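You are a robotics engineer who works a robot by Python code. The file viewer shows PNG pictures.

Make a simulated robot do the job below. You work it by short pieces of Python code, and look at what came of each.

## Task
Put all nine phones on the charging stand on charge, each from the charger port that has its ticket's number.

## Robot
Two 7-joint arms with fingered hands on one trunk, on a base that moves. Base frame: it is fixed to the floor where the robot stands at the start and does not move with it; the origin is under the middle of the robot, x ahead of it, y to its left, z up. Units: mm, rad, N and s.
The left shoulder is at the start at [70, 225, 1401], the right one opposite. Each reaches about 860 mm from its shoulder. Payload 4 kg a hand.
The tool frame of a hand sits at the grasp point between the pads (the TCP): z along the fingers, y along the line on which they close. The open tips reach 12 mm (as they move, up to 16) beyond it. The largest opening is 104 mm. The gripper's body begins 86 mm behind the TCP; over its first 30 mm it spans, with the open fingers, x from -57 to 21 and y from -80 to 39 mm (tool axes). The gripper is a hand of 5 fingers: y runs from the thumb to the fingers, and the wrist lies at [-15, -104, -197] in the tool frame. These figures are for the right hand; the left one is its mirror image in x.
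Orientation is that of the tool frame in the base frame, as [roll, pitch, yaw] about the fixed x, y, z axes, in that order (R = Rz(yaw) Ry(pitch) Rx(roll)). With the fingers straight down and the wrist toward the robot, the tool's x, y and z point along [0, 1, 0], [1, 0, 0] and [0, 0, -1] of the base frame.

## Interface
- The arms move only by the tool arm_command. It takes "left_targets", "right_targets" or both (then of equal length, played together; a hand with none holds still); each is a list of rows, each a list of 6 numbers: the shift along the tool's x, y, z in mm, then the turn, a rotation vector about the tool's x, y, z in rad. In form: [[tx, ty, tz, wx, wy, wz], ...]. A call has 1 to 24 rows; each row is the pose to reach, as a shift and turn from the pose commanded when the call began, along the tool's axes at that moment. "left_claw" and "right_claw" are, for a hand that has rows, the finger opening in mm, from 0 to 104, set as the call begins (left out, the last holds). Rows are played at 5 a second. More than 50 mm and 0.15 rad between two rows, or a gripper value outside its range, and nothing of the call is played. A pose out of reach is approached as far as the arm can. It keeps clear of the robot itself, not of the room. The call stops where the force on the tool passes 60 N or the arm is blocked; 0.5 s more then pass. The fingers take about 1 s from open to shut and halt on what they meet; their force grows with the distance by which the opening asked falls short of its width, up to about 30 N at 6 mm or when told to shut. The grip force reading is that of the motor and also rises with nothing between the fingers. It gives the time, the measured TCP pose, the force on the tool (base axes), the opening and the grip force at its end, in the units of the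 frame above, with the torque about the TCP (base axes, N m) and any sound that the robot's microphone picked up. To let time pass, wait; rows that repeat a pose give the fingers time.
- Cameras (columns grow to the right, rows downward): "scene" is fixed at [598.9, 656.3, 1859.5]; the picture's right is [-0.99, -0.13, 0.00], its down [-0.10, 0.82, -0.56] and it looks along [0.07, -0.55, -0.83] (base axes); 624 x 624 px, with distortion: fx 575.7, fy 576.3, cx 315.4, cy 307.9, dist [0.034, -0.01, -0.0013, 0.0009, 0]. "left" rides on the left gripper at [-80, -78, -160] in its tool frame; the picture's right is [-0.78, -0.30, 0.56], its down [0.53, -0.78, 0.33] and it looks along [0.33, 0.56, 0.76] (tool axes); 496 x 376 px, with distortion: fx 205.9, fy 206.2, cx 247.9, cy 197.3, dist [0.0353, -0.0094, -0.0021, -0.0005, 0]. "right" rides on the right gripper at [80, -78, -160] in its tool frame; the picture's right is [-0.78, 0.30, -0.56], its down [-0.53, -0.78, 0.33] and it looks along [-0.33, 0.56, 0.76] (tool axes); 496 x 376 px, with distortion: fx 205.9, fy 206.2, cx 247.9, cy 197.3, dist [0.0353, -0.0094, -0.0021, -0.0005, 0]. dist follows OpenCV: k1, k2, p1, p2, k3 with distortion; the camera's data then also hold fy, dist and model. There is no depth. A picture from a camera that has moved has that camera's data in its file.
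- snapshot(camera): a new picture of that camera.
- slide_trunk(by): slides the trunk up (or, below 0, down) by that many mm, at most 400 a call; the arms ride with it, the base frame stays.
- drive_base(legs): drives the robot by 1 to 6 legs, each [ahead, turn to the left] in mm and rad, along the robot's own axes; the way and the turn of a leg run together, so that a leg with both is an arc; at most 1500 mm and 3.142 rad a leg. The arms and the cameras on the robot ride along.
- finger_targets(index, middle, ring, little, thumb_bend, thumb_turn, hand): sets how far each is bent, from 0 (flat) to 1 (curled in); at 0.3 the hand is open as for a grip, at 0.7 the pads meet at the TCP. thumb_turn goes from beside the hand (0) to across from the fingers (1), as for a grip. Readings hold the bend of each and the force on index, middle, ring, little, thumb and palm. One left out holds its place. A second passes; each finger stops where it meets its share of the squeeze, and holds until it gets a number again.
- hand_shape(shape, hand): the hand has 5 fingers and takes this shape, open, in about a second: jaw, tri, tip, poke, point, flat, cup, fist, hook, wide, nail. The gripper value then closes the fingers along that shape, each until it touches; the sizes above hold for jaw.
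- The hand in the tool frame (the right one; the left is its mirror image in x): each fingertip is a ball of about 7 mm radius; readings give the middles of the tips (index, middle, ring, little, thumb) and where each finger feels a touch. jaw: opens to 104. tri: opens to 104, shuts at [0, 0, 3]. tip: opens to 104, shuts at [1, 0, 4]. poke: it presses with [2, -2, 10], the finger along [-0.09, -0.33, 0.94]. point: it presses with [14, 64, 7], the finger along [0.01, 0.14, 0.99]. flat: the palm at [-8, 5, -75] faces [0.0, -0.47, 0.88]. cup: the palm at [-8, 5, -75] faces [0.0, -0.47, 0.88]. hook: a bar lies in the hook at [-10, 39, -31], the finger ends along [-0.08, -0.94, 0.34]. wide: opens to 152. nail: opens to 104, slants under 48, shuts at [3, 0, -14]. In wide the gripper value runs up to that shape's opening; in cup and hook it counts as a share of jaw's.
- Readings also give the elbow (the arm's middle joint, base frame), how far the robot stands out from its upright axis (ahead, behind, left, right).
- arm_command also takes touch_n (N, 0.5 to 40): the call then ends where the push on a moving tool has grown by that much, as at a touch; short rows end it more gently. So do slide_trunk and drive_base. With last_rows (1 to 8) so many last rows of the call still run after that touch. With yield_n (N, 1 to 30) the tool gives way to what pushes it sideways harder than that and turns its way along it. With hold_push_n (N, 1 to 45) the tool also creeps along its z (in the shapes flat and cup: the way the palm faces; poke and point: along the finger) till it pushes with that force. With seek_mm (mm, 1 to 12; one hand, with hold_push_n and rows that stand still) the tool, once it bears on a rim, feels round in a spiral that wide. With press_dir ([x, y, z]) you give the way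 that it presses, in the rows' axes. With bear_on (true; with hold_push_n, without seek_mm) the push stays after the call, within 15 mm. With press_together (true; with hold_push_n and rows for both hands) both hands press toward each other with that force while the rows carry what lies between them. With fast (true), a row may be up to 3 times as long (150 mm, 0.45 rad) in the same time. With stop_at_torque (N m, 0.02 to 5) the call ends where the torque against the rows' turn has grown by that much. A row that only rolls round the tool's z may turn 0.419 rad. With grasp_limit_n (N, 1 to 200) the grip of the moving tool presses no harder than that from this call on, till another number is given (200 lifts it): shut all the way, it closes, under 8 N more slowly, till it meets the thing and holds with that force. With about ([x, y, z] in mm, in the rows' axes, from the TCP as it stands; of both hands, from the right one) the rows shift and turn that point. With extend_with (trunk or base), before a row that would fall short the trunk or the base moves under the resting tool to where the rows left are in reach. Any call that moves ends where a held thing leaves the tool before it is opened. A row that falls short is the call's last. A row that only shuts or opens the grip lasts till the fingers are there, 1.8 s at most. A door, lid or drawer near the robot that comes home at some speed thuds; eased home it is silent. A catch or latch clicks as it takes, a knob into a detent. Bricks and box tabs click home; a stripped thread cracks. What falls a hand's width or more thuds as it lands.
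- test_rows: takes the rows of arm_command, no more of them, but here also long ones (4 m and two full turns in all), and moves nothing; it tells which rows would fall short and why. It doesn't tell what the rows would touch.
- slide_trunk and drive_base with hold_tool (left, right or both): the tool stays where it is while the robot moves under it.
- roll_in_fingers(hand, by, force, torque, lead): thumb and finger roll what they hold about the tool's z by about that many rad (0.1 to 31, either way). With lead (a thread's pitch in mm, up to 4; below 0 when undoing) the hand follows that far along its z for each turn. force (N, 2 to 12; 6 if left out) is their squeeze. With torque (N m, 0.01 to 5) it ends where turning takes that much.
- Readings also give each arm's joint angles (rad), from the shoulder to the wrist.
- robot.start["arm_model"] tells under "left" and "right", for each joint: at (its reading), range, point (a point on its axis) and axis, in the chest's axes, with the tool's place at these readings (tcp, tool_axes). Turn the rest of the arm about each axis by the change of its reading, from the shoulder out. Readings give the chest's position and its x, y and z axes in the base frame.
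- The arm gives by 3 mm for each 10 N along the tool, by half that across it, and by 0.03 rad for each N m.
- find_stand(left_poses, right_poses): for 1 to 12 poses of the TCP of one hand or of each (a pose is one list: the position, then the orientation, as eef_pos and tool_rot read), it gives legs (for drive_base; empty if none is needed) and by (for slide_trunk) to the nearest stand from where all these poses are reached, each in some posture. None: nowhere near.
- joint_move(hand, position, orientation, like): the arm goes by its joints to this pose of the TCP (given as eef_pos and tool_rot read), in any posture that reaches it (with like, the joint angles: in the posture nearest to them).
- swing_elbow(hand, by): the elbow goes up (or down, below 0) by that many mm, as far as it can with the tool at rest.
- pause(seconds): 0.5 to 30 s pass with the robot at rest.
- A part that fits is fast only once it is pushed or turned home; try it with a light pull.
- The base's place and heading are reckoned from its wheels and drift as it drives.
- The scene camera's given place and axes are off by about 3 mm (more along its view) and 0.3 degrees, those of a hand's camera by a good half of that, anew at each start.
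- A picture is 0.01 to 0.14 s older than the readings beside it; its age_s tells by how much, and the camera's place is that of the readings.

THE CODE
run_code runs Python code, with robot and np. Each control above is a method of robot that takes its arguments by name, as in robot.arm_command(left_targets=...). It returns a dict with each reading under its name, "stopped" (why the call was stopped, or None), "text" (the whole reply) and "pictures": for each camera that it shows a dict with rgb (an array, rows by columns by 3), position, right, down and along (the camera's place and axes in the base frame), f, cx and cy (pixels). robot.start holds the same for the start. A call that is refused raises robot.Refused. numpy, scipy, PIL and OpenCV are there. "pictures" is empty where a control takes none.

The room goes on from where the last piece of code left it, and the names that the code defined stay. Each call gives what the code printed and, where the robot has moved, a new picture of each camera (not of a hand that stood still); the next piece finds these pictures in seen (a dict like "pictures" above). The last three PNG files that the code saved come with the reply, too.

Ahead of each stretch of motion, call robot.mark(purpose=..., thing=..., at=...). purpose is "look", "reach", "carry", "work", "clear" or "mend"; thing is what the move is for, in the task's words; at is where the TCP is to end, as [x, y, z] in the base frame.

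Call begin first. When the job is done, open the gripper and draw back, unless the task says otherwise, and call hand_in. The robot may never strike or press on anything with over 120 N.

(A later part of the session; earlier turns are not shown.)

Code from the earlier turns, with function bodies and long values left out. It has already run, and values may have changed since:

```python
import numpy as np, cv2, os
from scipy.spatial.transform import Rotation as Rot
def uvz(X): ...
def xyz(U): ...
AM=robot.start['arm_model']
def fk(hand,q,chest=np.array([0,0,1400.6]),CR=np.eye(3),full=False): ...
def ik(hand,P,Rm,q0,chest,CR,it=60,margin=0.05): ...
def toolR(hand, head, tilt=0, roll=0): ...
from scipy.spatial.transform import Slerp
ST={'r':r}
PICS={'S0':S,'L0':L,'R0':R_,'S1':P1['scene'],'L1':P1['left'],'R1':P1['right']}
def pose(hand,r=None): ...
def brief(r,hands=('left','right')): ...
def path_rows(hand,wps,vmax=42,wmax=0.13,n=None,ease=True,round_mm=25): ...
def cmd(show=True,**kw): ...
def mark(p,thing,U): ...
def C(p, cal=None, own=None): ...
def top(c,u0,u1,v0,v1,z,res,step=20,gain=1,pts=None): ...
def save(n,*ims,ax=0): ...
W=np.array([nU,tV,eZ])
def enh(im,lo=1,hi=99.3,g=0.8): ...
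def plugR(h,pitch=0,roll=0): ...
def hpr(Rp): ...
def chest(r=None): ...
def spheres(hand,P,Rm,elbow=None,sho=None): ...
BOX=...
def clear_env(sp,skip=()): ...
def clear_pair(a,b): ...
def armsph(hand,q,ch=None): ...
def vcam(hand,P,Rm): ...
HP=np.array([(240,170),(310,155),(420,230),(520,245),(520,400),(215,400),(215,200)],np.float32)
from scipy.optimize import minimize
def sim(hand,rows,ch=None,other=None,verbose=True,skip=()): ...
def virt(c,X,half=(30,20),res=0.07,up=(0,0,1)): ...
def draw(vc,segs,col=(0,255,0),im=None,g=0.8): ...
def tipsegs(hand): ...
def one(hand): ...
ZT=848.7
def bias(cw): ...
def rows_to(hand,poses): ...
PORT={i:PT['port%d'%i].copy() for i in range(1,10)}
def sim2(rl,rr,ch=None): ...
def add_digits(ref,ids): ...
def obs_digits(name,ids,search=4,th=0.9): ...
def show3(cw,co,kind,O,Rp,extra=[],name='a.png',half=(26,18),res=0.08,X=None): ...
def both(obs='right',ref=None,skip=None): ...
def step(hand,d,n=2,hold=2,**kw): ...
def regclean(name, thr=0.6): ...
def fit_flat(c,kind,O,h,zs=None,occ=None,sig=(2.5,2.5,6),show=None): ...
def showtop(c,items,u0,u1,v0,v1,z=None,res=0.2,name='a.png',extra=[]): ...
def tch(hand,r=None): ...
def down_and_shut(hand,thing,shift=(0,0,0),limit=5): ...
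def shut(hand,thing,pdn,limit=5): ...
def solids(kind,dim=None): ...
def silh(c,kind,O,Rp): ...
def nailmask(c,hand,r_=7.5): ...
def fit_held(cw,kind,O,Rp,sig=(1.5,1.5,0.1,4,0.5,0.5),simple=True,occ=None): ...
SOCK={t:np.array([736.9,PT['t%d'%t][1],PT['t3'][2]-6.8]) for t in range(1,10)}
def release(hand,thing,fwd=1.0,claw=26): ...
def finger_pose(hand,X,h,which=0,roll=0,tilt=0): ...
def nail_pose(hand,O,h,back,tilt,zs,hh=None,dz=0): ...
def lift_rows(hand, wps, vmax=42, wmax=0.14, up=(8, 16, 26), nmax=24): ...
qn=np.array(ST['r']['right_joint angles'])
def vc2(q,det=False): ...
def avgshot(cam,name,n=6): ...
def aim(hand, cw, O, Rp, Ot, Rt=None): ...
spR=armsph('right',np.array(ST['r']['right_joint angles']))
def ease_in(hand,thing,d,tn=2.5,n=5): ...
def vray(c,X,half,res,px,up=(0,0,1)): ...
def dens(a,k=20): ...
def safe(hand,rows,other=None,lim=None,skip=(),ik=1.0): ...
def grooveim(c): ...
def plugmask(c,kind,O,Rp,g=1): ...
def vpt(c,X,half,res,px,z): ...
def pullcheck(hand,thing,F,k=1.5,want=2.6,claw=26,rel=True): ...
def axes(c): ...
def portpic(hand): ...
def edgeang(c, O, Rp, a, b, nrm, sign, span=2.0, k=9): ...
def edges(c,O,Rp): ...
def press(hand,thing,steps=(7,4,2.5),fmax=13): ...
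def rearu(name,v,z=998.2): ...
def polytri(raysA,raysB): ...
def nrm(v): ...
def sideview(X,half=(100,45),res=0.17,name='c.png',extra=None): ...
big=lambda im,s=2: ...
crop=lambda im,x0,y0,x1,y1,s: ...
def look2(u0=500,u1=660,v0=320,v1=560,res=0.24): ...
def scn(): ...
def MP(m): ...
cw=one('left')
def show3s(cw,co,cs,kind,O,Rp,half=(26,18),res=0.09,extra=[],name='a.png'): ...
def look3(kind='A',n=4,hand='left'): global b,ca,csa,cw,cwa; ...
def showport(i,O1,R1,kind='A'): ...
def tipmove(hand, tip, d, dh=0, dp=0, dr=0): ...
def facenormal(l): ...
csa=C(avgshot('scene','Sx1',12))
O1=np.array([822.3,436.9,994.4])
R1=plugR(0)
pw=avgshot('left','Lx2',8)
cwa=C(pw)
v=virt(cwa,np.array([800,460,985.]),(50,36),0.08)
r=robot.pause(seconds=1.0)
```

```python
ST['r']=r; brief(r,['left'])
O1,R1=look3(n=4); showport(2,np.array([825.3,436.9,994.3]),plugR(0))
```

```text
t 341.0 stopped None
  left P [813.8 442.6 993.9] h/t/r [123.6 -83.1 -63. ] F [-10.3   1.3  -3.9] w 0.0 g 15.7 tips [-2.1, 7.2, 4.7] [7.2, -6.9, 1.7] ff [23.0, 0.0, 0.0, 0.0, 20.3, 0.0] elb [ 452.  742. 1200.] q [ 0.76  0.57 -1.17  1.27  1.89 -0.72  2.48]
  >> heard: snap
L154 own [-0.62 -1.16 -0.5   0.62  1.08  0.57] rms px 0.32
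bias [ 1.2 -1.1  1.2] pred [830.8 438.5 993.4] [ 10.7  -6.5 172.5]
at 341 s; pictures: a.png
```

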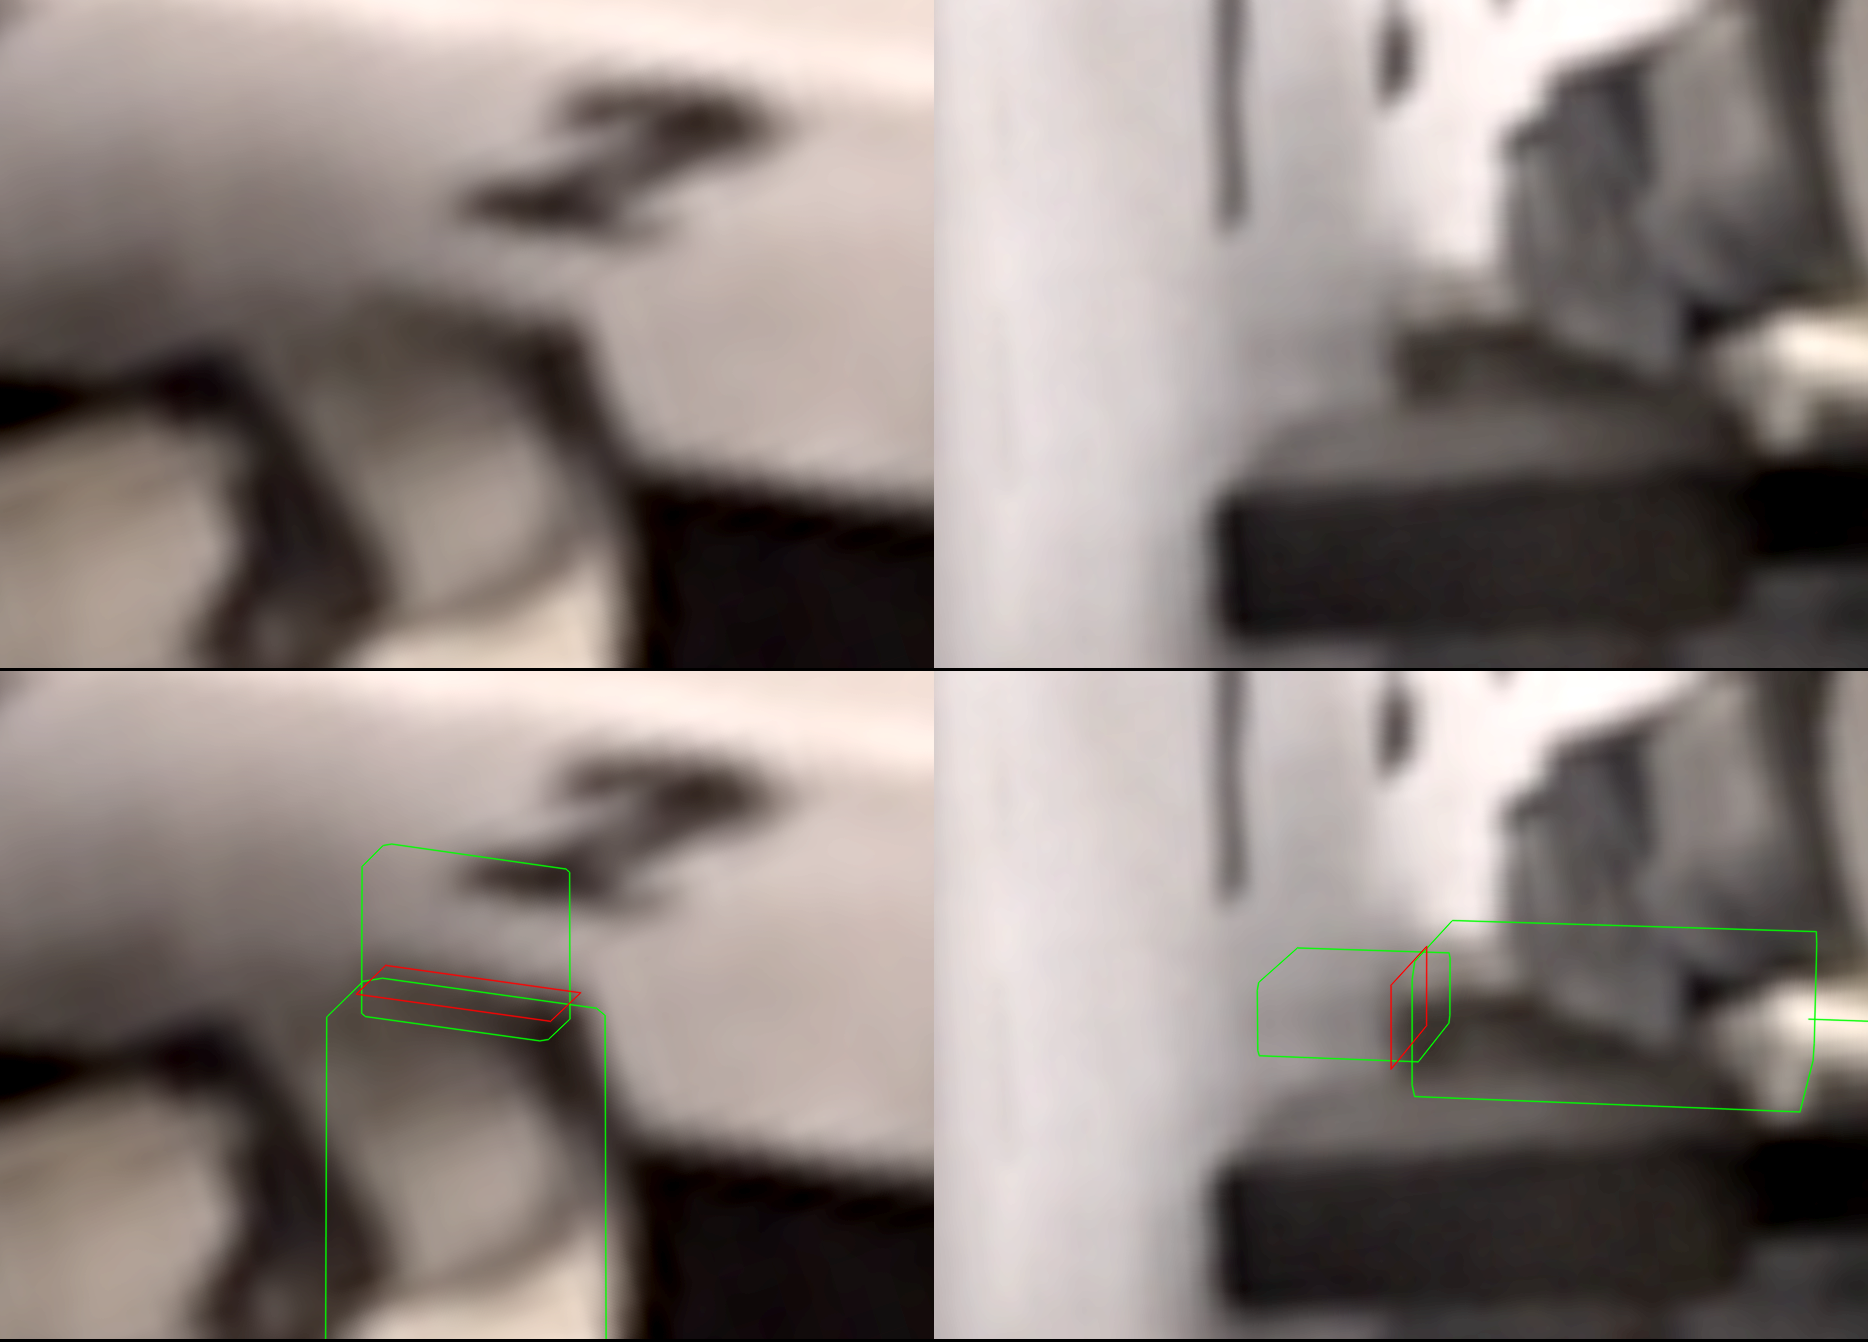

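```python
mark('work','pull-check the plug in port 2',pose('left')[0]+[-6,0,0])
r,F,heard=step('left',[-10.5,0.7,-1.8],n=4,hold=2,grasp_limit_n=11)
if F[0]<1.6: r,F,heard=step('left',[-(2.6-F[0])/1.1,0,0],n=1,hold=2)
O1,R1=look3(n=3); showport(2,np.array([825.3,436.9,994.3]),plugR(0))
```

```text
P [808.7 440.7 994.6] F [ 1.4  0.1 -2.7] w 0.0 ff 12.9 touch [-4.3, 2.1, 4.9] [1.4, -4.5, 3.1] [] None
 P [808.6 441.2 994.2] F [ 2.2 -2.2 -1.9] w 0.0 ff 12.4 touch [-4.2, 2.4, 4.8] [0.7, -3.9, 2.8] [] None
L155 own [ 0.06 -0.32 -0.38 -0.14  2.7   0.29] rms px 0.28
bias [-0.1 -0.9  0.2] pred [826.9 437.  994.8] [ 10.9  -5.9 172.1]
at 344 s; pictures: scene, left, a.png
```

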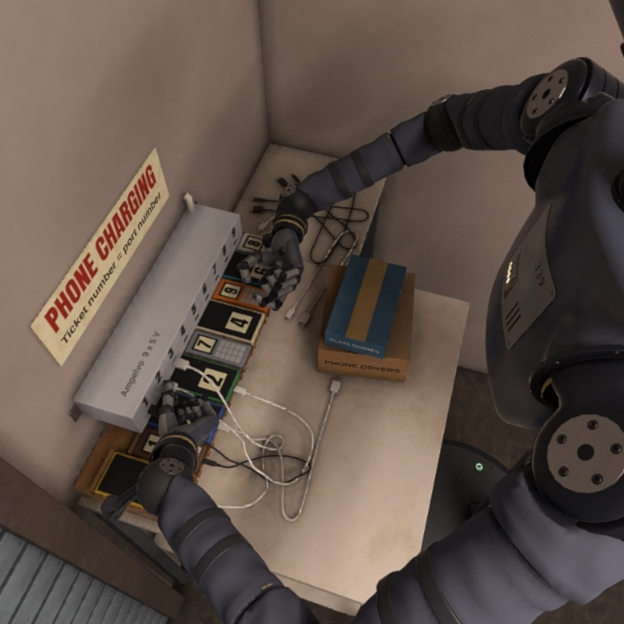

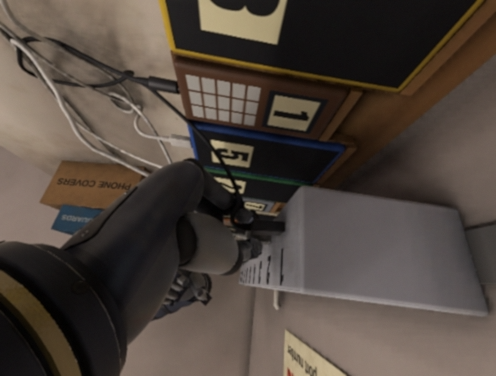

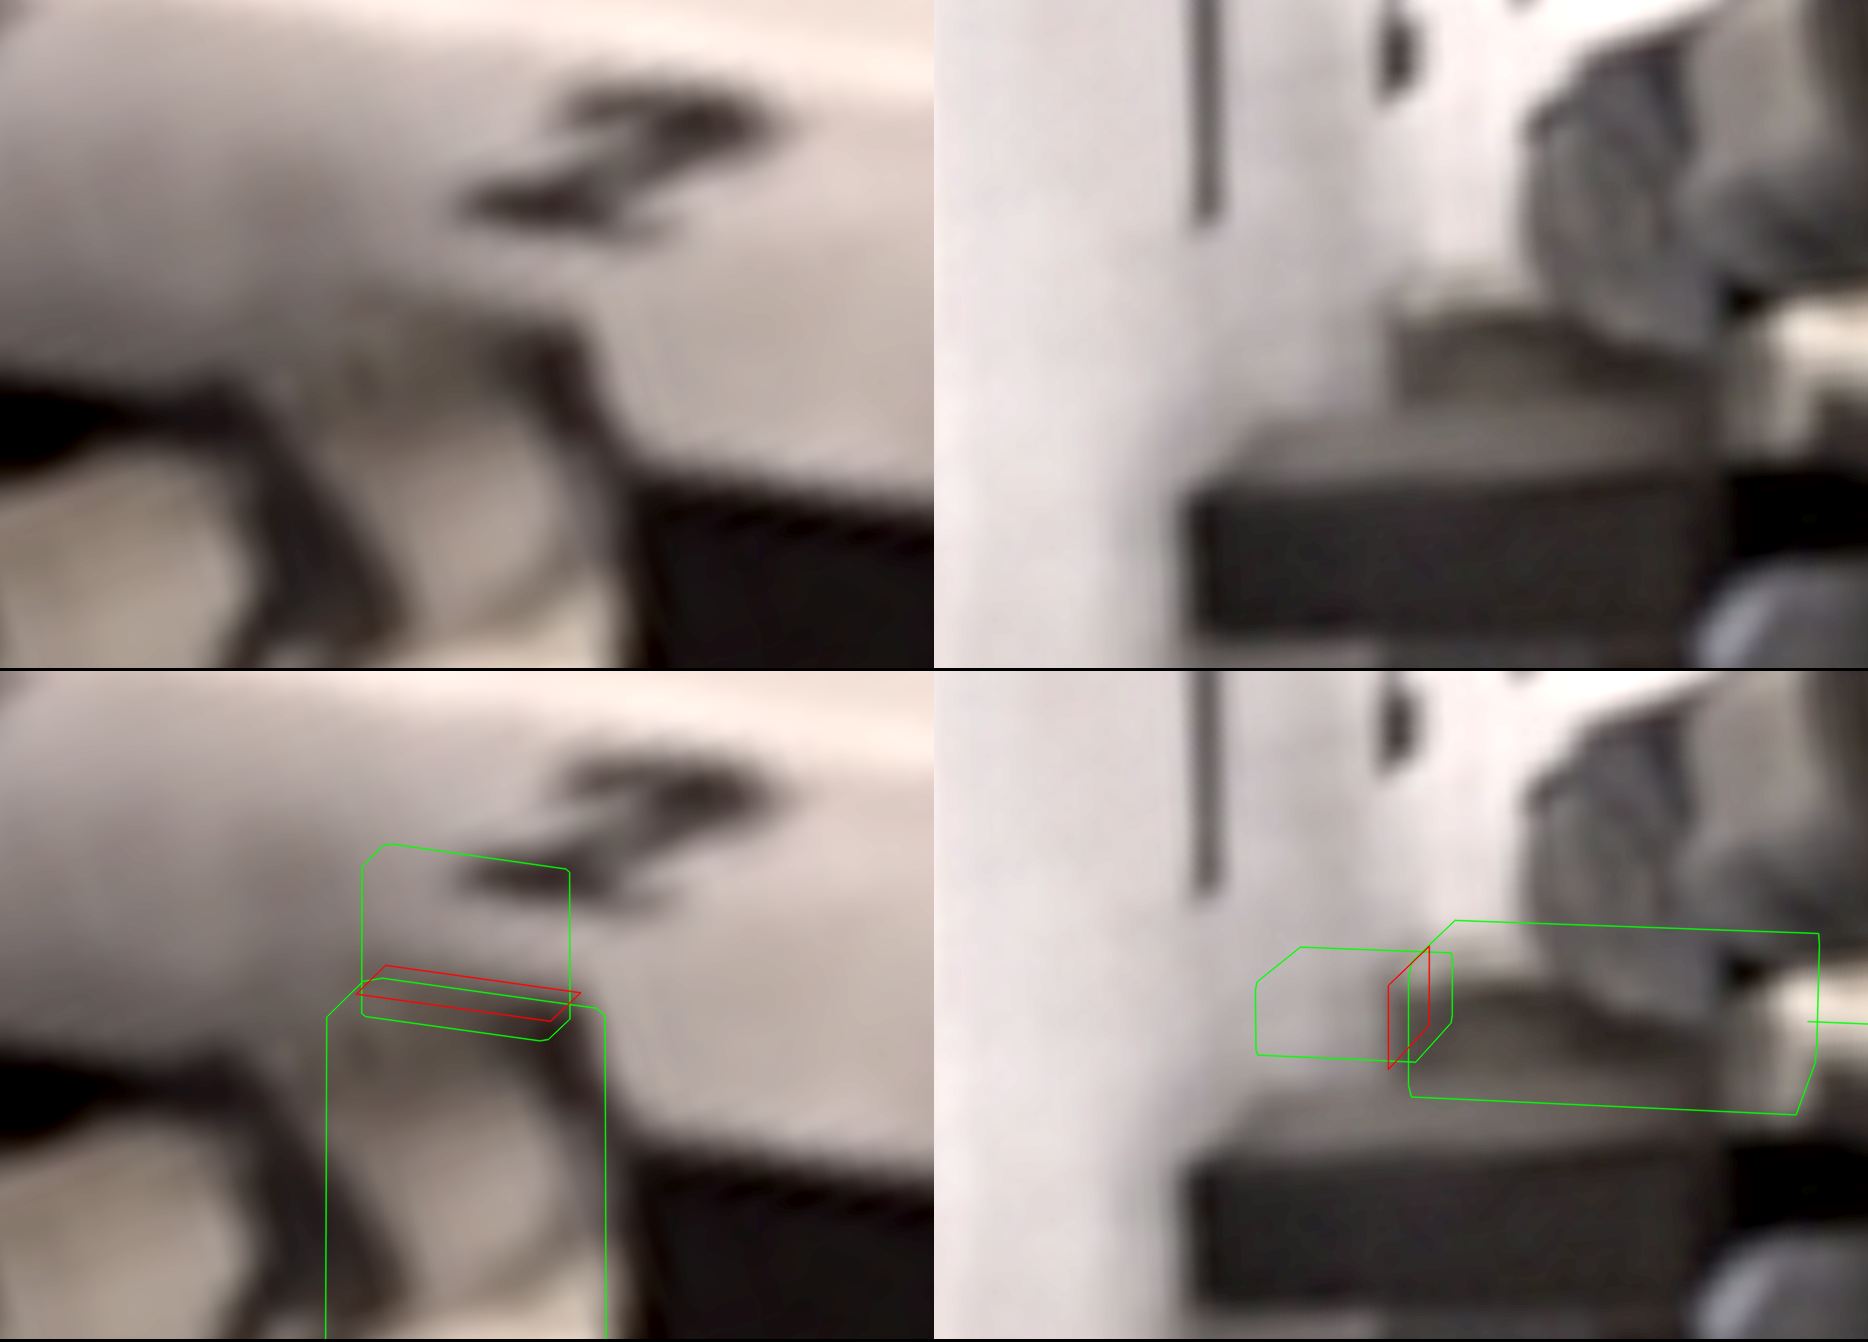

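```python
ch0=chest(); print(ch0)
def chz(dz): c=chest(); return (c[0]+[0,0,dz],c[1])
qR0=np.array([0.5,0.5,-1.5,1.8,0,-1.5,2.4])*1
# mirror of a left working posture as a seed
qL=np.array([0.53,0.54,-1.71,1.79,-0.38,-1.2,2.47]); print(AM['right']['range'],AM['right']['at'],AM['left']['at'])
def reach(hand,G,tilt,ch,hs,seed):
    out={}
    q=seed
    for h in hs:
        Rm=toolR(hand,h,tilt); P=np.array(G,float)
        q1,e=ik(hand,P,Rm,q,ch[0],ch[1],margin=0.04,it=100)
        if e>1: q1,e=ik(hand,P,Rm,seed,ch[0],ch[1],margin=0.04,it=100)
        if e<1: q=q1; env=clear_env(armsph(hand,q1,ch),skip=('table','table2')); out[h]=min(env.values())
        else: out[h]=None
    return out
for name,G in [('W4s',(692,160,844)),('gap',(680,40,844)),('st1',(680,-150,844)),('K4',(665,-225,844)),('K3',(800,-210,844)),('K2',(860,-110,844)),('W5',(820,-50,844)),('ph7',(722,305,902)),('ph8',(722,44,902)),('port4',(812,344,985)),('port9',(812,114,985))]:
    for dz in (0,-100,-200):
        o=reach('right',G,2 if 'port' not in name else 12,chz(dz),[90,75,60,45,30,15,0,-15,-30,-45,-60,-75,-90,-105],qL)
        print(name,dz,' '.join('%d:%s'%(h,'--' if v is None else int(v)) for h,v in o.items()))
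```

```text
(array([ 233.25,  319.31, 1400.1 ]), array([[ 0.99, -0.13,  0.  ],
       [ 0.13,  0.99, -0.  ],
       [-0.  ,  0.  ,  1.  ]]))
[[-1.15192, 2.96706], [-0.40143, 2.56563], [-2.56563, 2.56563], [0.03491, 2.51327], [-2.86234, 2.86234], [-2.00713, 2.00713], [-3.00197, 3.00197]] [0.60545, 0.30351, 0.09739, 2.04221, 0.33912, -2.00835, 0.05882] [1.36188, 0.84142, -1.02957, 2.2047, 1.04929, -1.75371, 1.16134]
W4s 0 90:-18 75:-21 60:-19 45:-13 30:-2 15:1 0:-3 -15:-5 -30:-3 -45:-- -60:-15 -75:-19 -90:-20 -105:--
W4s -100 90:-18 75:-21 60:-19 45:-13 30:-2 15:1 0:-3 -15:-- -30:-- -45:-- -60:-- -75:-- -90:-- -105:--
W4s -200 90:-18 75:-21 60:-19 45:-13 30:-2 15:1 0:-- -15:-- -30:-- -45:-- -60:-- -75:-- -90:-- -105:--
gap 0 90:1 75:-11 60:-25 45:-24 30:-15 15:-11 0:-9 -15:-12 -30:-12 -45:-13 -60:-- -75:-- -90:-9 -105:-7
gap -100 90:1 75:-11 60:-25 45:-24 30:-15 15:-11 0:-9 -15:-12 -30:-- -45:-- -60:-- -75:-- -90:-- -105:--
gap -200 90:1 75:-11 60:-25 45:-24 30:-15 15:-11 0:-9 -15:-- -30:-- -45:-- -60:-- -75:-- -90:-- -105:--
st1 0 90:77 75:80 60:85 45:91 30:91 15:87 0:87 -15:89 -30:83 -45:84 -60:89 -75:97 -90:79 -105:60
st1 -100 90:55 75:56 60:58 45:62 30:68 15:75 0:84 -15:89 -30:83 -45:84 -60:89 -75:-- -90:-- -105:--
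st1 -200 90:56 75:53 60:52 45:52 30:55 15:59 0:66 -15:73 -30:81 -45:84 -60:-- -75:-- -90:-- -105:--
K4 0 90:35 75:40 60:39 45:41 30:47 15:55 0:53 -15:53 -30:56 -45:62 -60:57 -75:29 -90:-- -105:--
K4 -100 90:35 75:40 60:39 45:42 30:47 15:55 0:53 -15:53 -30:56 -45:62 -60:57 -75:29 -90:5 -105:--
K4 -200 90:35 75:40 60:39 45:41 30:47 15:55 0:53 -15:53 -30:56 -45:62 -60:57 -75:-- -90:-- -105:--
K3 0 90:50 75:55 60:54 45:57 30:62 15:52 0:27 -15:9 -30:-- -45:-- -60:-- -75:-- -90:-- -105:--
K3 -100 90:50 75:55 60:54 45:57 30:62 15:52 0:28 -15:8 -30:-3 -45:-8 -60:-- -75:-- -90:-- -105:--
K3 -200 90:50 75:55 60:54 45:56 30:62 15:52 0:27 -15:8 -30:-3 -45:-8 -60:-6 -75:-- -90:-- -105:--
K2 0 90:16 75:16 60:19 45:25 30:20 15:-7 0:-31 -15:-- -30:-- -45:-- -60:-- -75:-- -90:-- -105:--
K2 -100 90:16 75:16 60:19 45:25 30:20 15:-7 0:-31 -15:-50 -30:-63 -45:-- -60:-- -75:-- -90:-- -105:--
K2 -200 90:16 75:16 60:19 45:25 30:20 15:-7 0:-31 -15:-51 -30:-63 -45:-68 -60:-- -75:-- -90:-- -105:--
W5 0 90:33 75:27 60:17 45:-6 30:-8 15:-3 0:-11 -15:-27 -30:-23 -45:-- -60:-- -75:-- -90:-- -105:--
W5 -100 90:33 75:27 60:17 45:-6 30:-8 15:-3 0:-12 -15:-27 -30:-23 -45:-28 -60:-26 -75:-- -90:-- -105:--
W5 -200 90:33 75:27 60:16 45:-6 30:-8 15:-3 0:-12 -15:-27 -30:-23 -45:-28 -60:-26 -75:-- -90:-- -105:-46
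ph7 0 90:-6 75:-6 60:-6 45:-5 30:-3 15:0 0:2 -15:-3 -30:-- -45:-- -60:-- -75:-- -90:-- -105:--
ph7 -100 90:-6 75:-6 60:-6 45:-5 30:-3 15:0 0:-- -15:-- -30:-- -45:-- -60:-- -75:-- -90:-- -105:--
ph7 -200 90:-6 75:-6 60:-6 45:-5 30:-3 15:0 0:-- -15:-- -30:-- -45:-- -60:-- -75:-- -90:-- -105:--
ph8 0 90:-6 75:-6 60:-6 45:-5 30:-3 15:0 0:2 -15:-3 -30:-3 -45:-- -60:-- -75:-- -90:-5 -105:-5
ph8 -100 90:-6 75:-6 60:-6 45:-5 30:-3 15:0 0:2 -15:-3 -30:-- -45:-- -60:-- -75:-- -90:-- -105:-5
ph8 -200 90:-6 75:-6 60:-6 45:-5 30:-3 15:0 0:2 -15:-3 -30:-- -45:-- -60:-- -75:-- -90:-- -105:--
port4 0 90:-27 75:-27 60:-26 45:-24 30:-15 15:-5 0:3 -15:-8 -30:-- -45:-- -60:-- -75:-- -90:-- -105:--
port4 -100 90:-27 75:-27 60:-26 45:-24 30:-15 15:-5 0:3 -15:-- -30:-- -45:-- -60:-- -75:-- -90:-- -105:--
code6:44: RuntimeWarning: divide by zero encountered in scalar divide
  dq*=min(1,0.4/np.abs(dq).max())
port4 -200 90:-27 75:-27 60:-26 45:-24 30:-15 15:-5 0:3 -15:-8 -30:-- -45:-- -60:-- -75:-- -90:-- -105:--
port9 0 90:-27 75:-27 60:-24 45:-19 30:-13 15:-4 0:3 -15:-8 -30:-- -45:-- -60:-- -75:-34 -90:-- -105:--
port9 -100 90:-27 75:-27 60:-25 45:-19 30:-13 15:-4 0:3 -15:-8 -30:-- -45:-- -60:-- -75:-- -90:-- -105:--
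port9 -200 90:-27 75:-27 60:-25 45:-19 30:-13 15:-4 0:3 -15:-- -30:-- -45:-- -60:-- -75:-- -90:-- -105:--
at 344 s; pictures: none, as the robot has not moved
```

```python
c0=C(PICS['S0']); print(PICS['S0'].get('pre'))
save('a.png',enh(top(c0,560,940,-340,260,ZT+2,0.36),g=0.9))
print([n for n in PICS if n[0]=='R'])
```

```text
True
['R0', 'R1', 'R7', 'R8', 'R9', 'R10', 'R11', 'R12', 'R13', 'R14', 'R15', 'R16', 'R20', 'R21', 'R22', 'R23', 'R24', 'R25', 'R26', 'R27', 'R28', 'R29', 'R30', 'R48', 'R50', 'Ravg', 'R51', 'R52', 'R53', 'R54', 'Ravg2', 'R72', 'R73', 'R74', 'R75', 'R76', 'R94', 'R95', 'R96', 'R97', 'R98', 'Ravg3', 'Rx1']
at 344 s; pictures: a.png
```

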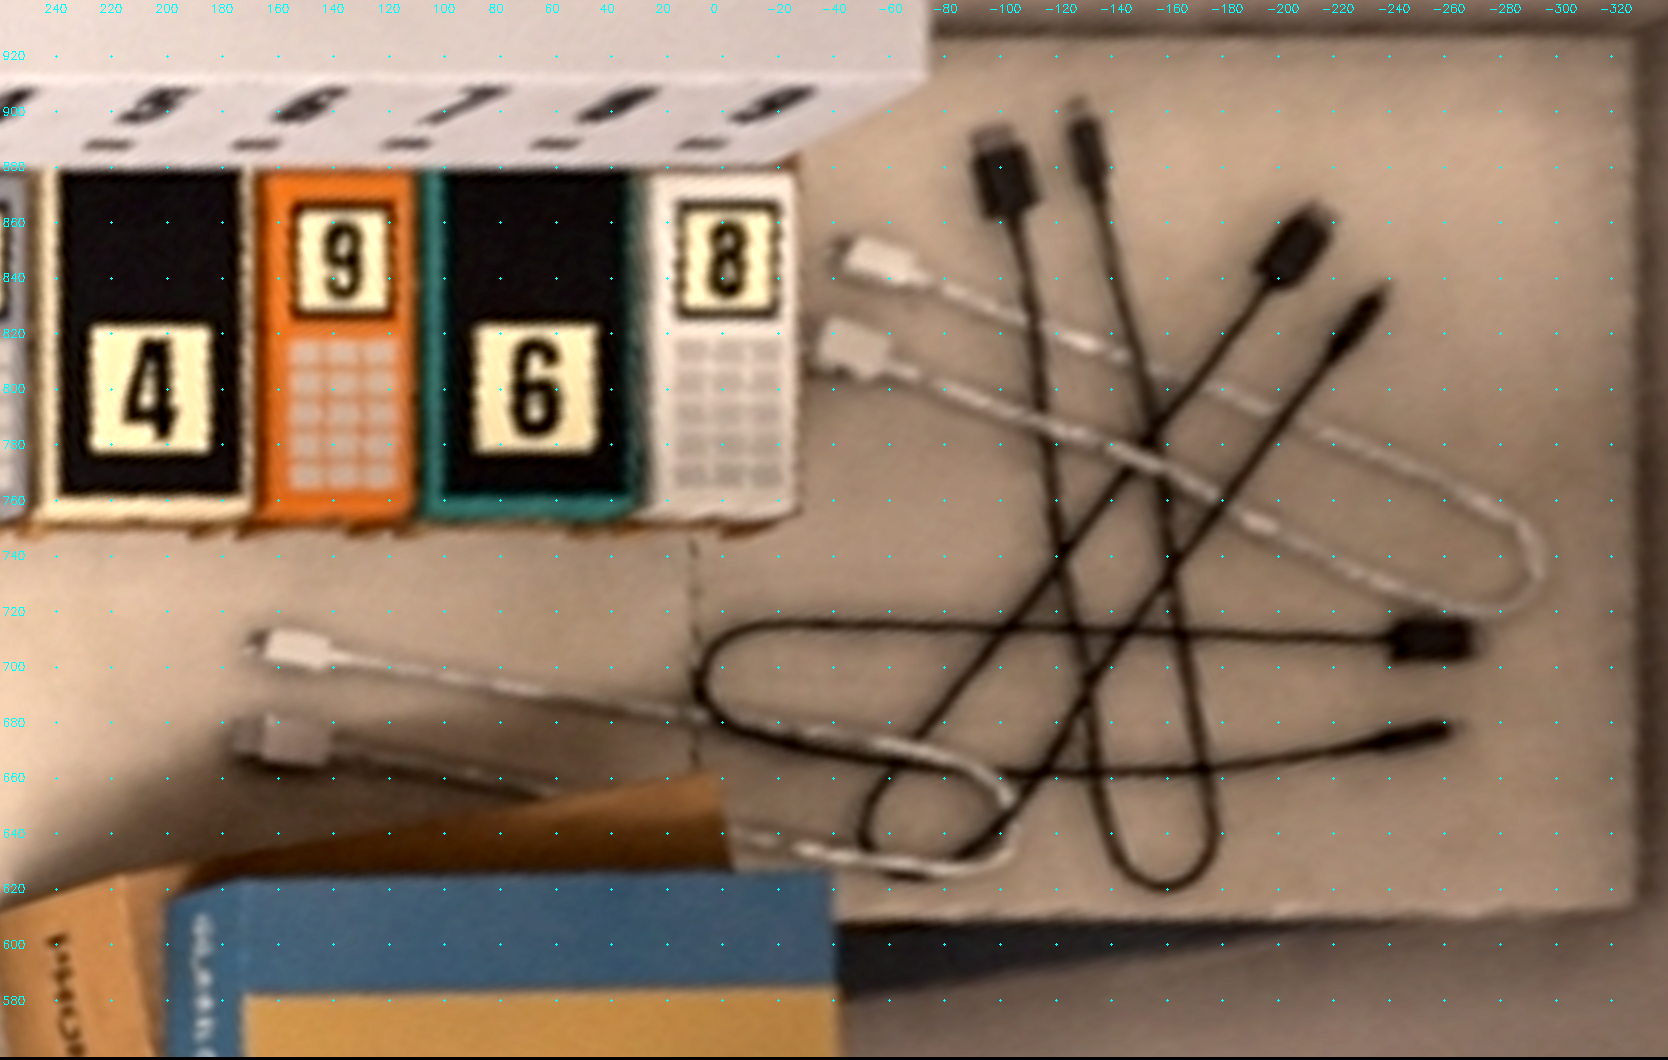

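```python
ch=chest(); oth=[];tg=[]
qRw={}
for t in (7,4,9,8):
    P=np.array(SOCK[t])+[-20,0,-6]; q,e=ik('right',P,toolR('right',0,2),qL,*ch,margin=0.03,it=100); qRw[t]=q; oth.append(armsph('right',q,ch)); tg.append(np.array(SOCK[t])+[-4,0,0]); print(t,q.round(2),round(e,1))
for i in (4,7,9):
    P=np.array(PORT[i])+[-22,0,-9]; q,e=ik('right',P,toolR('right',0,12),qL,*ch,margin=0.03,it=100); oth.append(armsph('right',q,ch)); tg.append(np.array(PORT[i])+[-6,0,0]); print('port',i,q.round(2),round(e,1))
BOX['cordsA']=([780,437,975],[42,55,25],0); BOX['cordsB']=([715,450,915],[30,70,50],0); BOX['cordsC']=([620,460,880],[70,100,35],0)
def vc2(q):
    P,Rm,pts,_=fk('left',q,ch[0],ch[1],True); sp=spheres('left',P,Rm,pts[3],pts[1]); c=vcam('left',P,Rm); cost=0; info={}
    env=clear_env(sp); info['env']=[(k,int(v)) for k,v in env.items() if v<35]; cost+=sum(max(0,22-v)**2 for v in env.values())*0.03
    dtr=np.abs((sp[:-6,:3]-ch[0]-[0,0,-200])@ch[1])-[125,135,300]; tr=(np.linalg.norm(np.maximum(dtr,0),axis=1)-sp[:-6,3]).min(); cost+=max(0,25-tr)**2*0.02
    for X,o in zip(tg,oth):
        cl=clear_pair(sp,o); cost+=max(0,40-cl)**2*0.02
        d=X-c['position']; z=d@c['along']; dist=np.linalg.norm(d)
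        if z<0.3*dist: cost+=100+100*(0.3-z/dist); uv=np.array([0,0])
        else:
            uv=np.array([247.9,197.3])+206*np.array([d@c['right'],d@c['down']])/z; u2=np.array([496-uv[0],uv[1]])
            cost+=(max(0,35-uv[0])**2+max(0,uv[0]-461)**2+max(0,35-uv[1])**2+max(0,uv[1]-341)**2)*0.005
            cost+=max(0,cv2.pointPolygonTest(HP,(float(u2[0]),float(u2[1])),True)+30)**2*0.005
        info.setdefault('v',[]).append((int(dist),uv.round().tolist(),int(cl)))
    cost+=(((c['position']-[772,535,952])/[12,25,8])**2).sum()
    rg=np.array(AM['left']['range']); cost+=(np.maximum(0,0.15-np.minimum(q-rg[:,0],rg[:,1]-q))**2).sum()*200+0.5*((q-qn)**2).sum()
    return cost,info,P,Rm,c['position'],pts[3]
qn=np.array(ST['r']['left_joint angles']); rg=np.array(AM['left']['range']); rng=np.random.default_rng(0)
Q=[qn]+[np.clip(qn+rng.normal(0,0.7,7),rg[:,0],rg[:,1]) for _ in range(600)]; cs_=np.array([vc2(q)[0] for q in Q]); outs=[]
for i in np.argsort(cs_)[:6]:
    s=minimize(lambda q:vc2(q)[0],Q[i],method='SLSQP',bounds=rg,options=dict(maxiter=70,eps=2e-3)); outs.append((s.fun,s.x))
outs.sort(key=lambda t:t[0])
for c_,q in outs:
    _,info,P,Rm,cp,el=vc2(q); print('%.1f'%c_,q.round(2),'P',P.round(0),'cam',cp.round(0),'elb',el.round(0),'turn',np.degrees(Rot.from_matrix(Rm@pose('left')[1].T).magnitude()).round(),info)
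```

```text
7 [ 0.84  0.07 -1.43  1.13  0.62 -1.93  2.79] 0.1
4 [ 0.79  0.26 -1.37  1.32  0.57 -1.95  2.75] 0.0
9 [ 0.67  0.41 -1.22  1.46  0.45 -1.97  2.64] 0.3
8 [ 0.62  0.74 -1.19  1.6   0.49 -1.81  2.55] 0.0
port 4 [ 1.06 -0.05 -1.45  0.96  0.63 -1.92  2.76] 0.0
port 7 [ 0.98  0.37 -1.38  1.39  0.58 -1.95  2.72] 0.0
port 9 [ 0.79  0.56 -1.12  1.54  0.4  -1.94  2.52] 0.0
11.0 [ 0.66  0.38 -0.82  0.87  1.99 -1.87  2.25] P [ 660.  449. 1006.] cam [767. 605. 957.] elb [ 457.  687. 1162.] turn 54.0 {'env': [('stand', 18), ('cordsA', 24), ('cordsB', 18)], 'v': [(305, [404.0, 209.0], 34), (369, [406.0, 218.0], 84), (433, [407.0, 225.0], 143), (562, [408.0, 233.0], 267), (268, [465.0, 344.0], 77), (403, [445.0, 313.0], 165), (494, [439.0, 303.0], 237)]}
11.4 [ 0.61  0.44 -1.18  0.79  2.68 -1.73  1.08] P [ 635.  451. 1040.] cam [754. 584. 960.] elb [ 437.  699. 1154.] turn 67.0 {'env': [('stand', 19), ('cordsB', 14), ('cordsC', 24)], 'v': [(283, [312.0, 29.0], 40), (347, [320.0, 37.0], 84), (411, [325.0, 42.0], 136), (540, [332.0, 48.0], 256), (250, [465.0, 52.0], 100), (384, [419.0, 58.0], 176), (474, [405.0, 60.0], 241)]}
12.1 [ 0.48  0.36 -0.77  0.78  2.35 -1.83  1.13] P [ 629.  452. 1035.] cam [750. 585. 960.] elb [ 415.  673. 1128.] turn 69.0 {'env': [('stand', 18), ('cordsB', 16), ('cordsC', 18)], 'v': [(284, [310.0, 29.0], 47), (348, [318.0, 36.0], 90), (412, [323.0, 40.0], 141), (542, [329.0, 46.0], 259), (252, [467.0, 41.0], 109), (386, [419.0, 50.0], 183), (476, [404.0, 53.0], 247)]}
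12.5 [ 0.43  0.37 -0.74  0.88  2.3  -1.72  1.2 ] P [ 630.  435. 1029.] cam [745. 577. 960.] elb [ 401.  677. 1122.] turn 65.0 {'env': [('stand', 19), ('cordsB', 16), ('cordsC', 18)], 'v': [(276, [313.0, 47.0], 37), (340, [319.0, 55.0], 82), (404, [324.0, 61.0], 130), (534, [329.0, 67.0], 246), (246, [470.0, 66.0], 102), (379, [418.0, 75.0], 174), (469, [402.0, 78.0], 238)]}
14.4 [ 0.66  0.35 -0.7   0.78  2.07 -1.86  2.38] P [ 700.  454. 1029.] cam [771. 621. 956.] elb [ 463.  678. 1161.] turn 54.0 {'env': [('stand', 19), ('cordsA', 20), ('cordsB', 20)], 'v': [(321, [375.0, 172.0], 33), (385, [375.0, 180.0], 83), (449, [376.0, 186.0], 141), (578, [376.0, 193.0], 264), (283, [400.0, 278.0], 60), (419, [392.0, 258.0], 158), (510, [390.0, 251.0], 234)]}
44.1 [ 0.32  0.09  0.07  1.04  1.98 -0.93  2.03] P [ 877.  576. 1056.] cam [762. 692. 949.] elb [ 390.  598. 1095.] turn 58.0 {'env': [('charger', 13)], 'v': [(389, [28.0, 29.0], 109), (454, [34.0, 37.0], 161), (518, [39.0, 43.0], 218), (648, [46.0, 50.0], 338), (355, [129.0, 123.0], 100), (490, [114.0, 112.0], 203), (581, [108.0, 107.0], 284)]}
at 344 s; pictures: none, as the robot has not moved
```

```python
qObs=outs[0][1]; _,_,PObs,RObs,_,_=vc2(qObs); spL=armsph('left',qObs)
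P,Rm=pose('left'); sl_=Slerp([0,1],Rot.from_matrix([Rm,RObs]))
rowsL=rows_to('left',[(P+[0.5,0,0],Rm)]*4+[(P+[-3,6,0],Rm),(P+[-10,15,0],Rm),(P+[-25,22,1],Rm)])
w_=np.array([0.9]+[1]*6+[0.8,0.4]); P3=P+[-25,22,1]
for s in np.cumsum(w_)/w_.sum(): rowsL+=rows_to('left',[(P3+(PObs-P3)*s+[0,12*np.sin(np.pi*s),14*np.sin(np.pi*s)],sl_(s).as_matrix())])
sim('left',rowsL,other=spR,skip=('cordsA','cordsB'))
qr0=np.array(ST['r']['right_joint angles'])
Pt=np.array([680,-110,985.]); Rt_=toolR('right',15,0); qt,e=ik('right',Pt,Rt_,qRw[8],*ch,margin=0.05,it=100); print(qt.round(2),e)
for s in np.linspace(0,1,11):
    q=qr0+(qt-qr0)*s; sp=armsph('right',q); print(round(s,1),fk('right',q,*ch)[0].round(0),{k:int(v) for k,v in clear_env(sp).items() if v<50},int(clear_pair(sp,spL)))
```

```text
left 16 rows; q [ 0.79  0.46 -1.19  0.87  2.28 -1.74  2.17] {'stand': (18.2, 15), 'charger': (3.4, 3), 'ikerr': (-0.2, 5)}
[ 0.56  1.32 -1.15  1.94  0.58 -1.51  2.25] 0.13385301118744453
0.0 [ 744.  253. 1056.] {'stand': 29, 'charger': 27} 199
0.1 [ 792.  235. 1043.] {'stand': 29, 'charger': 13} 212
0.2 [ 827.  204. 1027.] {'stand': 44, 'charger': -15} 236
0.3 [ 848.  166. 1010.] {'charger': -23, 'brown': 49} 271
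0.4 [854. 126. 993.] {'charger': -27, 'pipe': 31} 313
0.5 [846.  85. 979.] {'charger': -31, 'pipe': 28} 338
0.6 [828.  45. 968.] {'charger': -5, 'pipe': 37} 338
0.7 [802.   6. 962.] {'charger': 45} 338
0.8 [768. -32. 962.] {} 338
0.9 [727. -71. 969.] {} 338
1.0 [ 680. -110.  985.] {} 338
at 344 s; pictures: none, as the robot has not moved
```

```python
PR,RR_=pose('right')
def jclear(qa,qb,n=13):
    m=1e9
    for s in np.linspace(0,1,n):
        sp=armsph('right',qa+(qb-qa)*s); e=clear_env(sp); m=min(m,min(e.values()),clear_pair(sp,spL))
    return m
for d in [(-60,-60,60),(-80,-100,60),(-90,-120,80),(-100,-150,80),(-70,-140,100),(-110,-100,100),(-120,-160,110)]:
    q=qr0; ok=0
    for s in np.linspace(0,1,6): q,e=ik('right',PR+np.array(d)*s,RR_,q,*ch,margin=0.0); ok=max(ok,e)
    print(d,q.round(2),round(ok,1),round(jclear(qr0,q)),round(jclear(q,qt)))
```

```text
(-60, -60, 60) [ 0.34  1.12 -0.92  1.66 -0.28  1.1  -1.06] 0.0 28 8
(-80, -100, 60) [ 0.25  1.22 -0.89  1.66 -0.21  1.18 -1.14] 0.0 28 20
(-90, -120, 80) [ 0.21  1.32 -0.87  1.71 -0.15  1.21 -1.17] 0.0 28 29
(-100, -150, 80) [ 0.17  1.37 -0.87  1.68 -0.11  1.28 -1.23] 0.0 28 42
(-70, -140, 100) [ 0.27  1.34 -0.86  1.66 -0.14  1.27 -1.11] 0.0 28 27
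(-110, -100, 100) [ 0.17  1.38 -0.86  1.85 -0.12  1.11 -1.19] 0.1 28 45
(-120, -160, 110) [ 0.11  1.51 -0.86  1.79 -0.02  1.28 -1.29] 0.1 28 58
at 344 s; pictures: none, as the robot has not moved
```

```python
rowsR=path_rows('right',[(PR+[-110,-100,100],RR_)],n=len(rowsL))
sim2(rowsL,rowsR)
mark('clear','cable of phone 2',PObs)
r=cmd(left_targets=rowsL,right_targets=rowsR,left_claw=24.)
cw=one('left'); cs=scn()
```

```text
16 rows {'l:stand': (18.2, 15), 'l:charger': (3.4, 3), 'l:cordsA': (-32.7, 0), 'l:cordsB': (-12.8, 6), 'l:ik': (-0.2, 5), 'r:stand': (31.9, 0), 'r:charger': (33.0, 0), 'r:ik': (-0.1, 15)} [ 0.79  0.46 -1.19  0.87  2.28 -1.74  2.17] [ 0.18  1.38 -0.87  1.85 -0.11  1.11 -1.19]
t 347.4 stopped None
  left P [ 660.4  448.9 1008.4] h/t/r [ 93.5 -96.7 -28.6] F [-0.5  0.1 -0.3] w 22.5 g 0.0 tips [0.2, 19.2, 3.8] [-0.2, -19.6, 2.8] ff [0.1, 0.1, 0.0, 0.0, 0.1, 0.0] elb [ 473.  711. 1191.] q [ 0.79  0.46 -1.18  0.88  2.28 -1.74  2.17]
  right P [ 631.2  154.2 1155.5] h/t/r [-125.9 -109.8   24.5] F [0.3 0.4 0.5] w 19.8 g 0.0 tips [2.9, 16.8, -14.7] [1.9, -17.6, -14.3] ff [0.1, 0.0, 0.0, 0.0, 0.1, 0.0] elb [ 399. -208. 1326.] q [ 0.17  1.38 -0.85  1.85 -0.12  1.12 -1.18]
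  >> left joints allow a turn about the tool's z of: [3.84, -0.349] | right joints allow a turn about the tool's z of: [4.887, -0.873]
L156 own [-0.13 -0.54 -2.26  0.04 -0.34  0.14] rms px 0.36
at 347 s; pictures: scene, right, left
```

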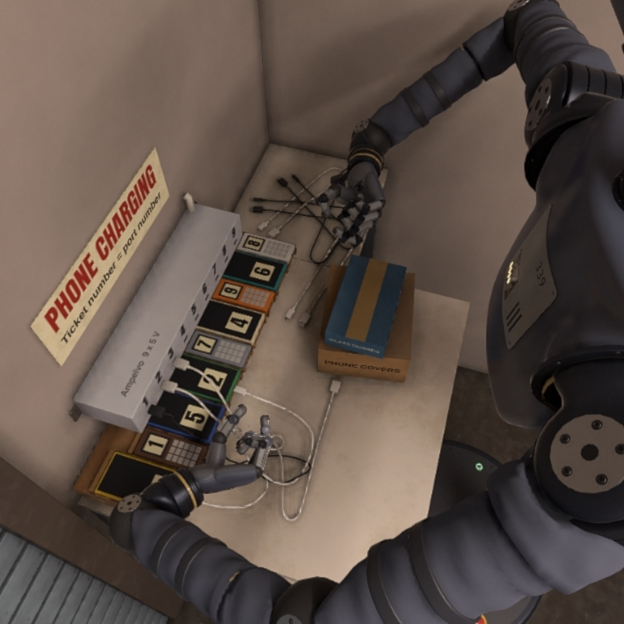

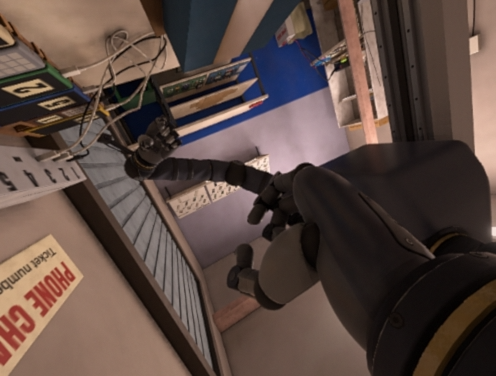

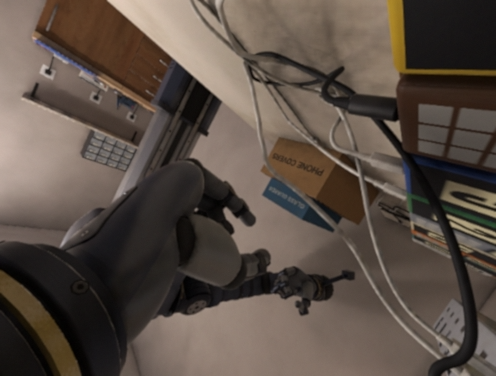

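```python
csa=C(avgshot('scene','Sx1',10)); v=virt(csa,np.array([812,437,994.]),(75,26),0.085,up=(1,0,0))
im=draw(v,[])
for i,k in ((1,'K'),(2,'A'),(3,'A')): im=draw(v,silh(csa,k,np.array(PORT[i])+[-0.5,0.2,0],plugR(0)),im=im)
save('a.png',draw(v,[]),im)
def jmove(hand,P,Rm,like=None):
    e=Rot.from_matrix(W.T@Rm).as_euler('xyz'); kw={} if like is None else dict(like=[float(a) for a in like])
    r=robot.joint_move(hand=hand,position=[float(a) for a in xyz(P)],orientation=[float(a) for a in e],**kw); ST['r']=r; brief(r,[hand]); return r
spL=armsph('left',np.array(ST['r']['left_joint angles']))
print(jclear(np.array(ST['r']['right_joint angles']),qt))
mark('reach','white cable for phone 4',Pt)
r=jmove('right',Pt,Rt_,qt)
cw=one('right'); pw=avgshot('right','Rh1',5); pw['own']=PICS[cw['name']].get('own'); cwa=C(pw)
save('b.png',enh(top(cwa,590,930,-335,60,ZT+3,0.25),g=0.9))
```

```text
45.5315631767794
t 351.7 stopped None
  right P [ 680.6 -110.1  985.1] h/t/r [14.9 -0.2  0.1] F [0.6 0.3 0.4] w 19.8 g 0.1 tips [2.9, 16.8, -14.7] [1.9, -17.6, -14.3] ff [0.1, 0.0, 0.0, 0.0, 0.0, 0.0] elb [ 431. -198. 1317.] q [ 0.52  1.32 -1.09  1.94  0.58 -1.52  2.23]
at 352 s; pictures: scene, right, a.png, b.png
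```

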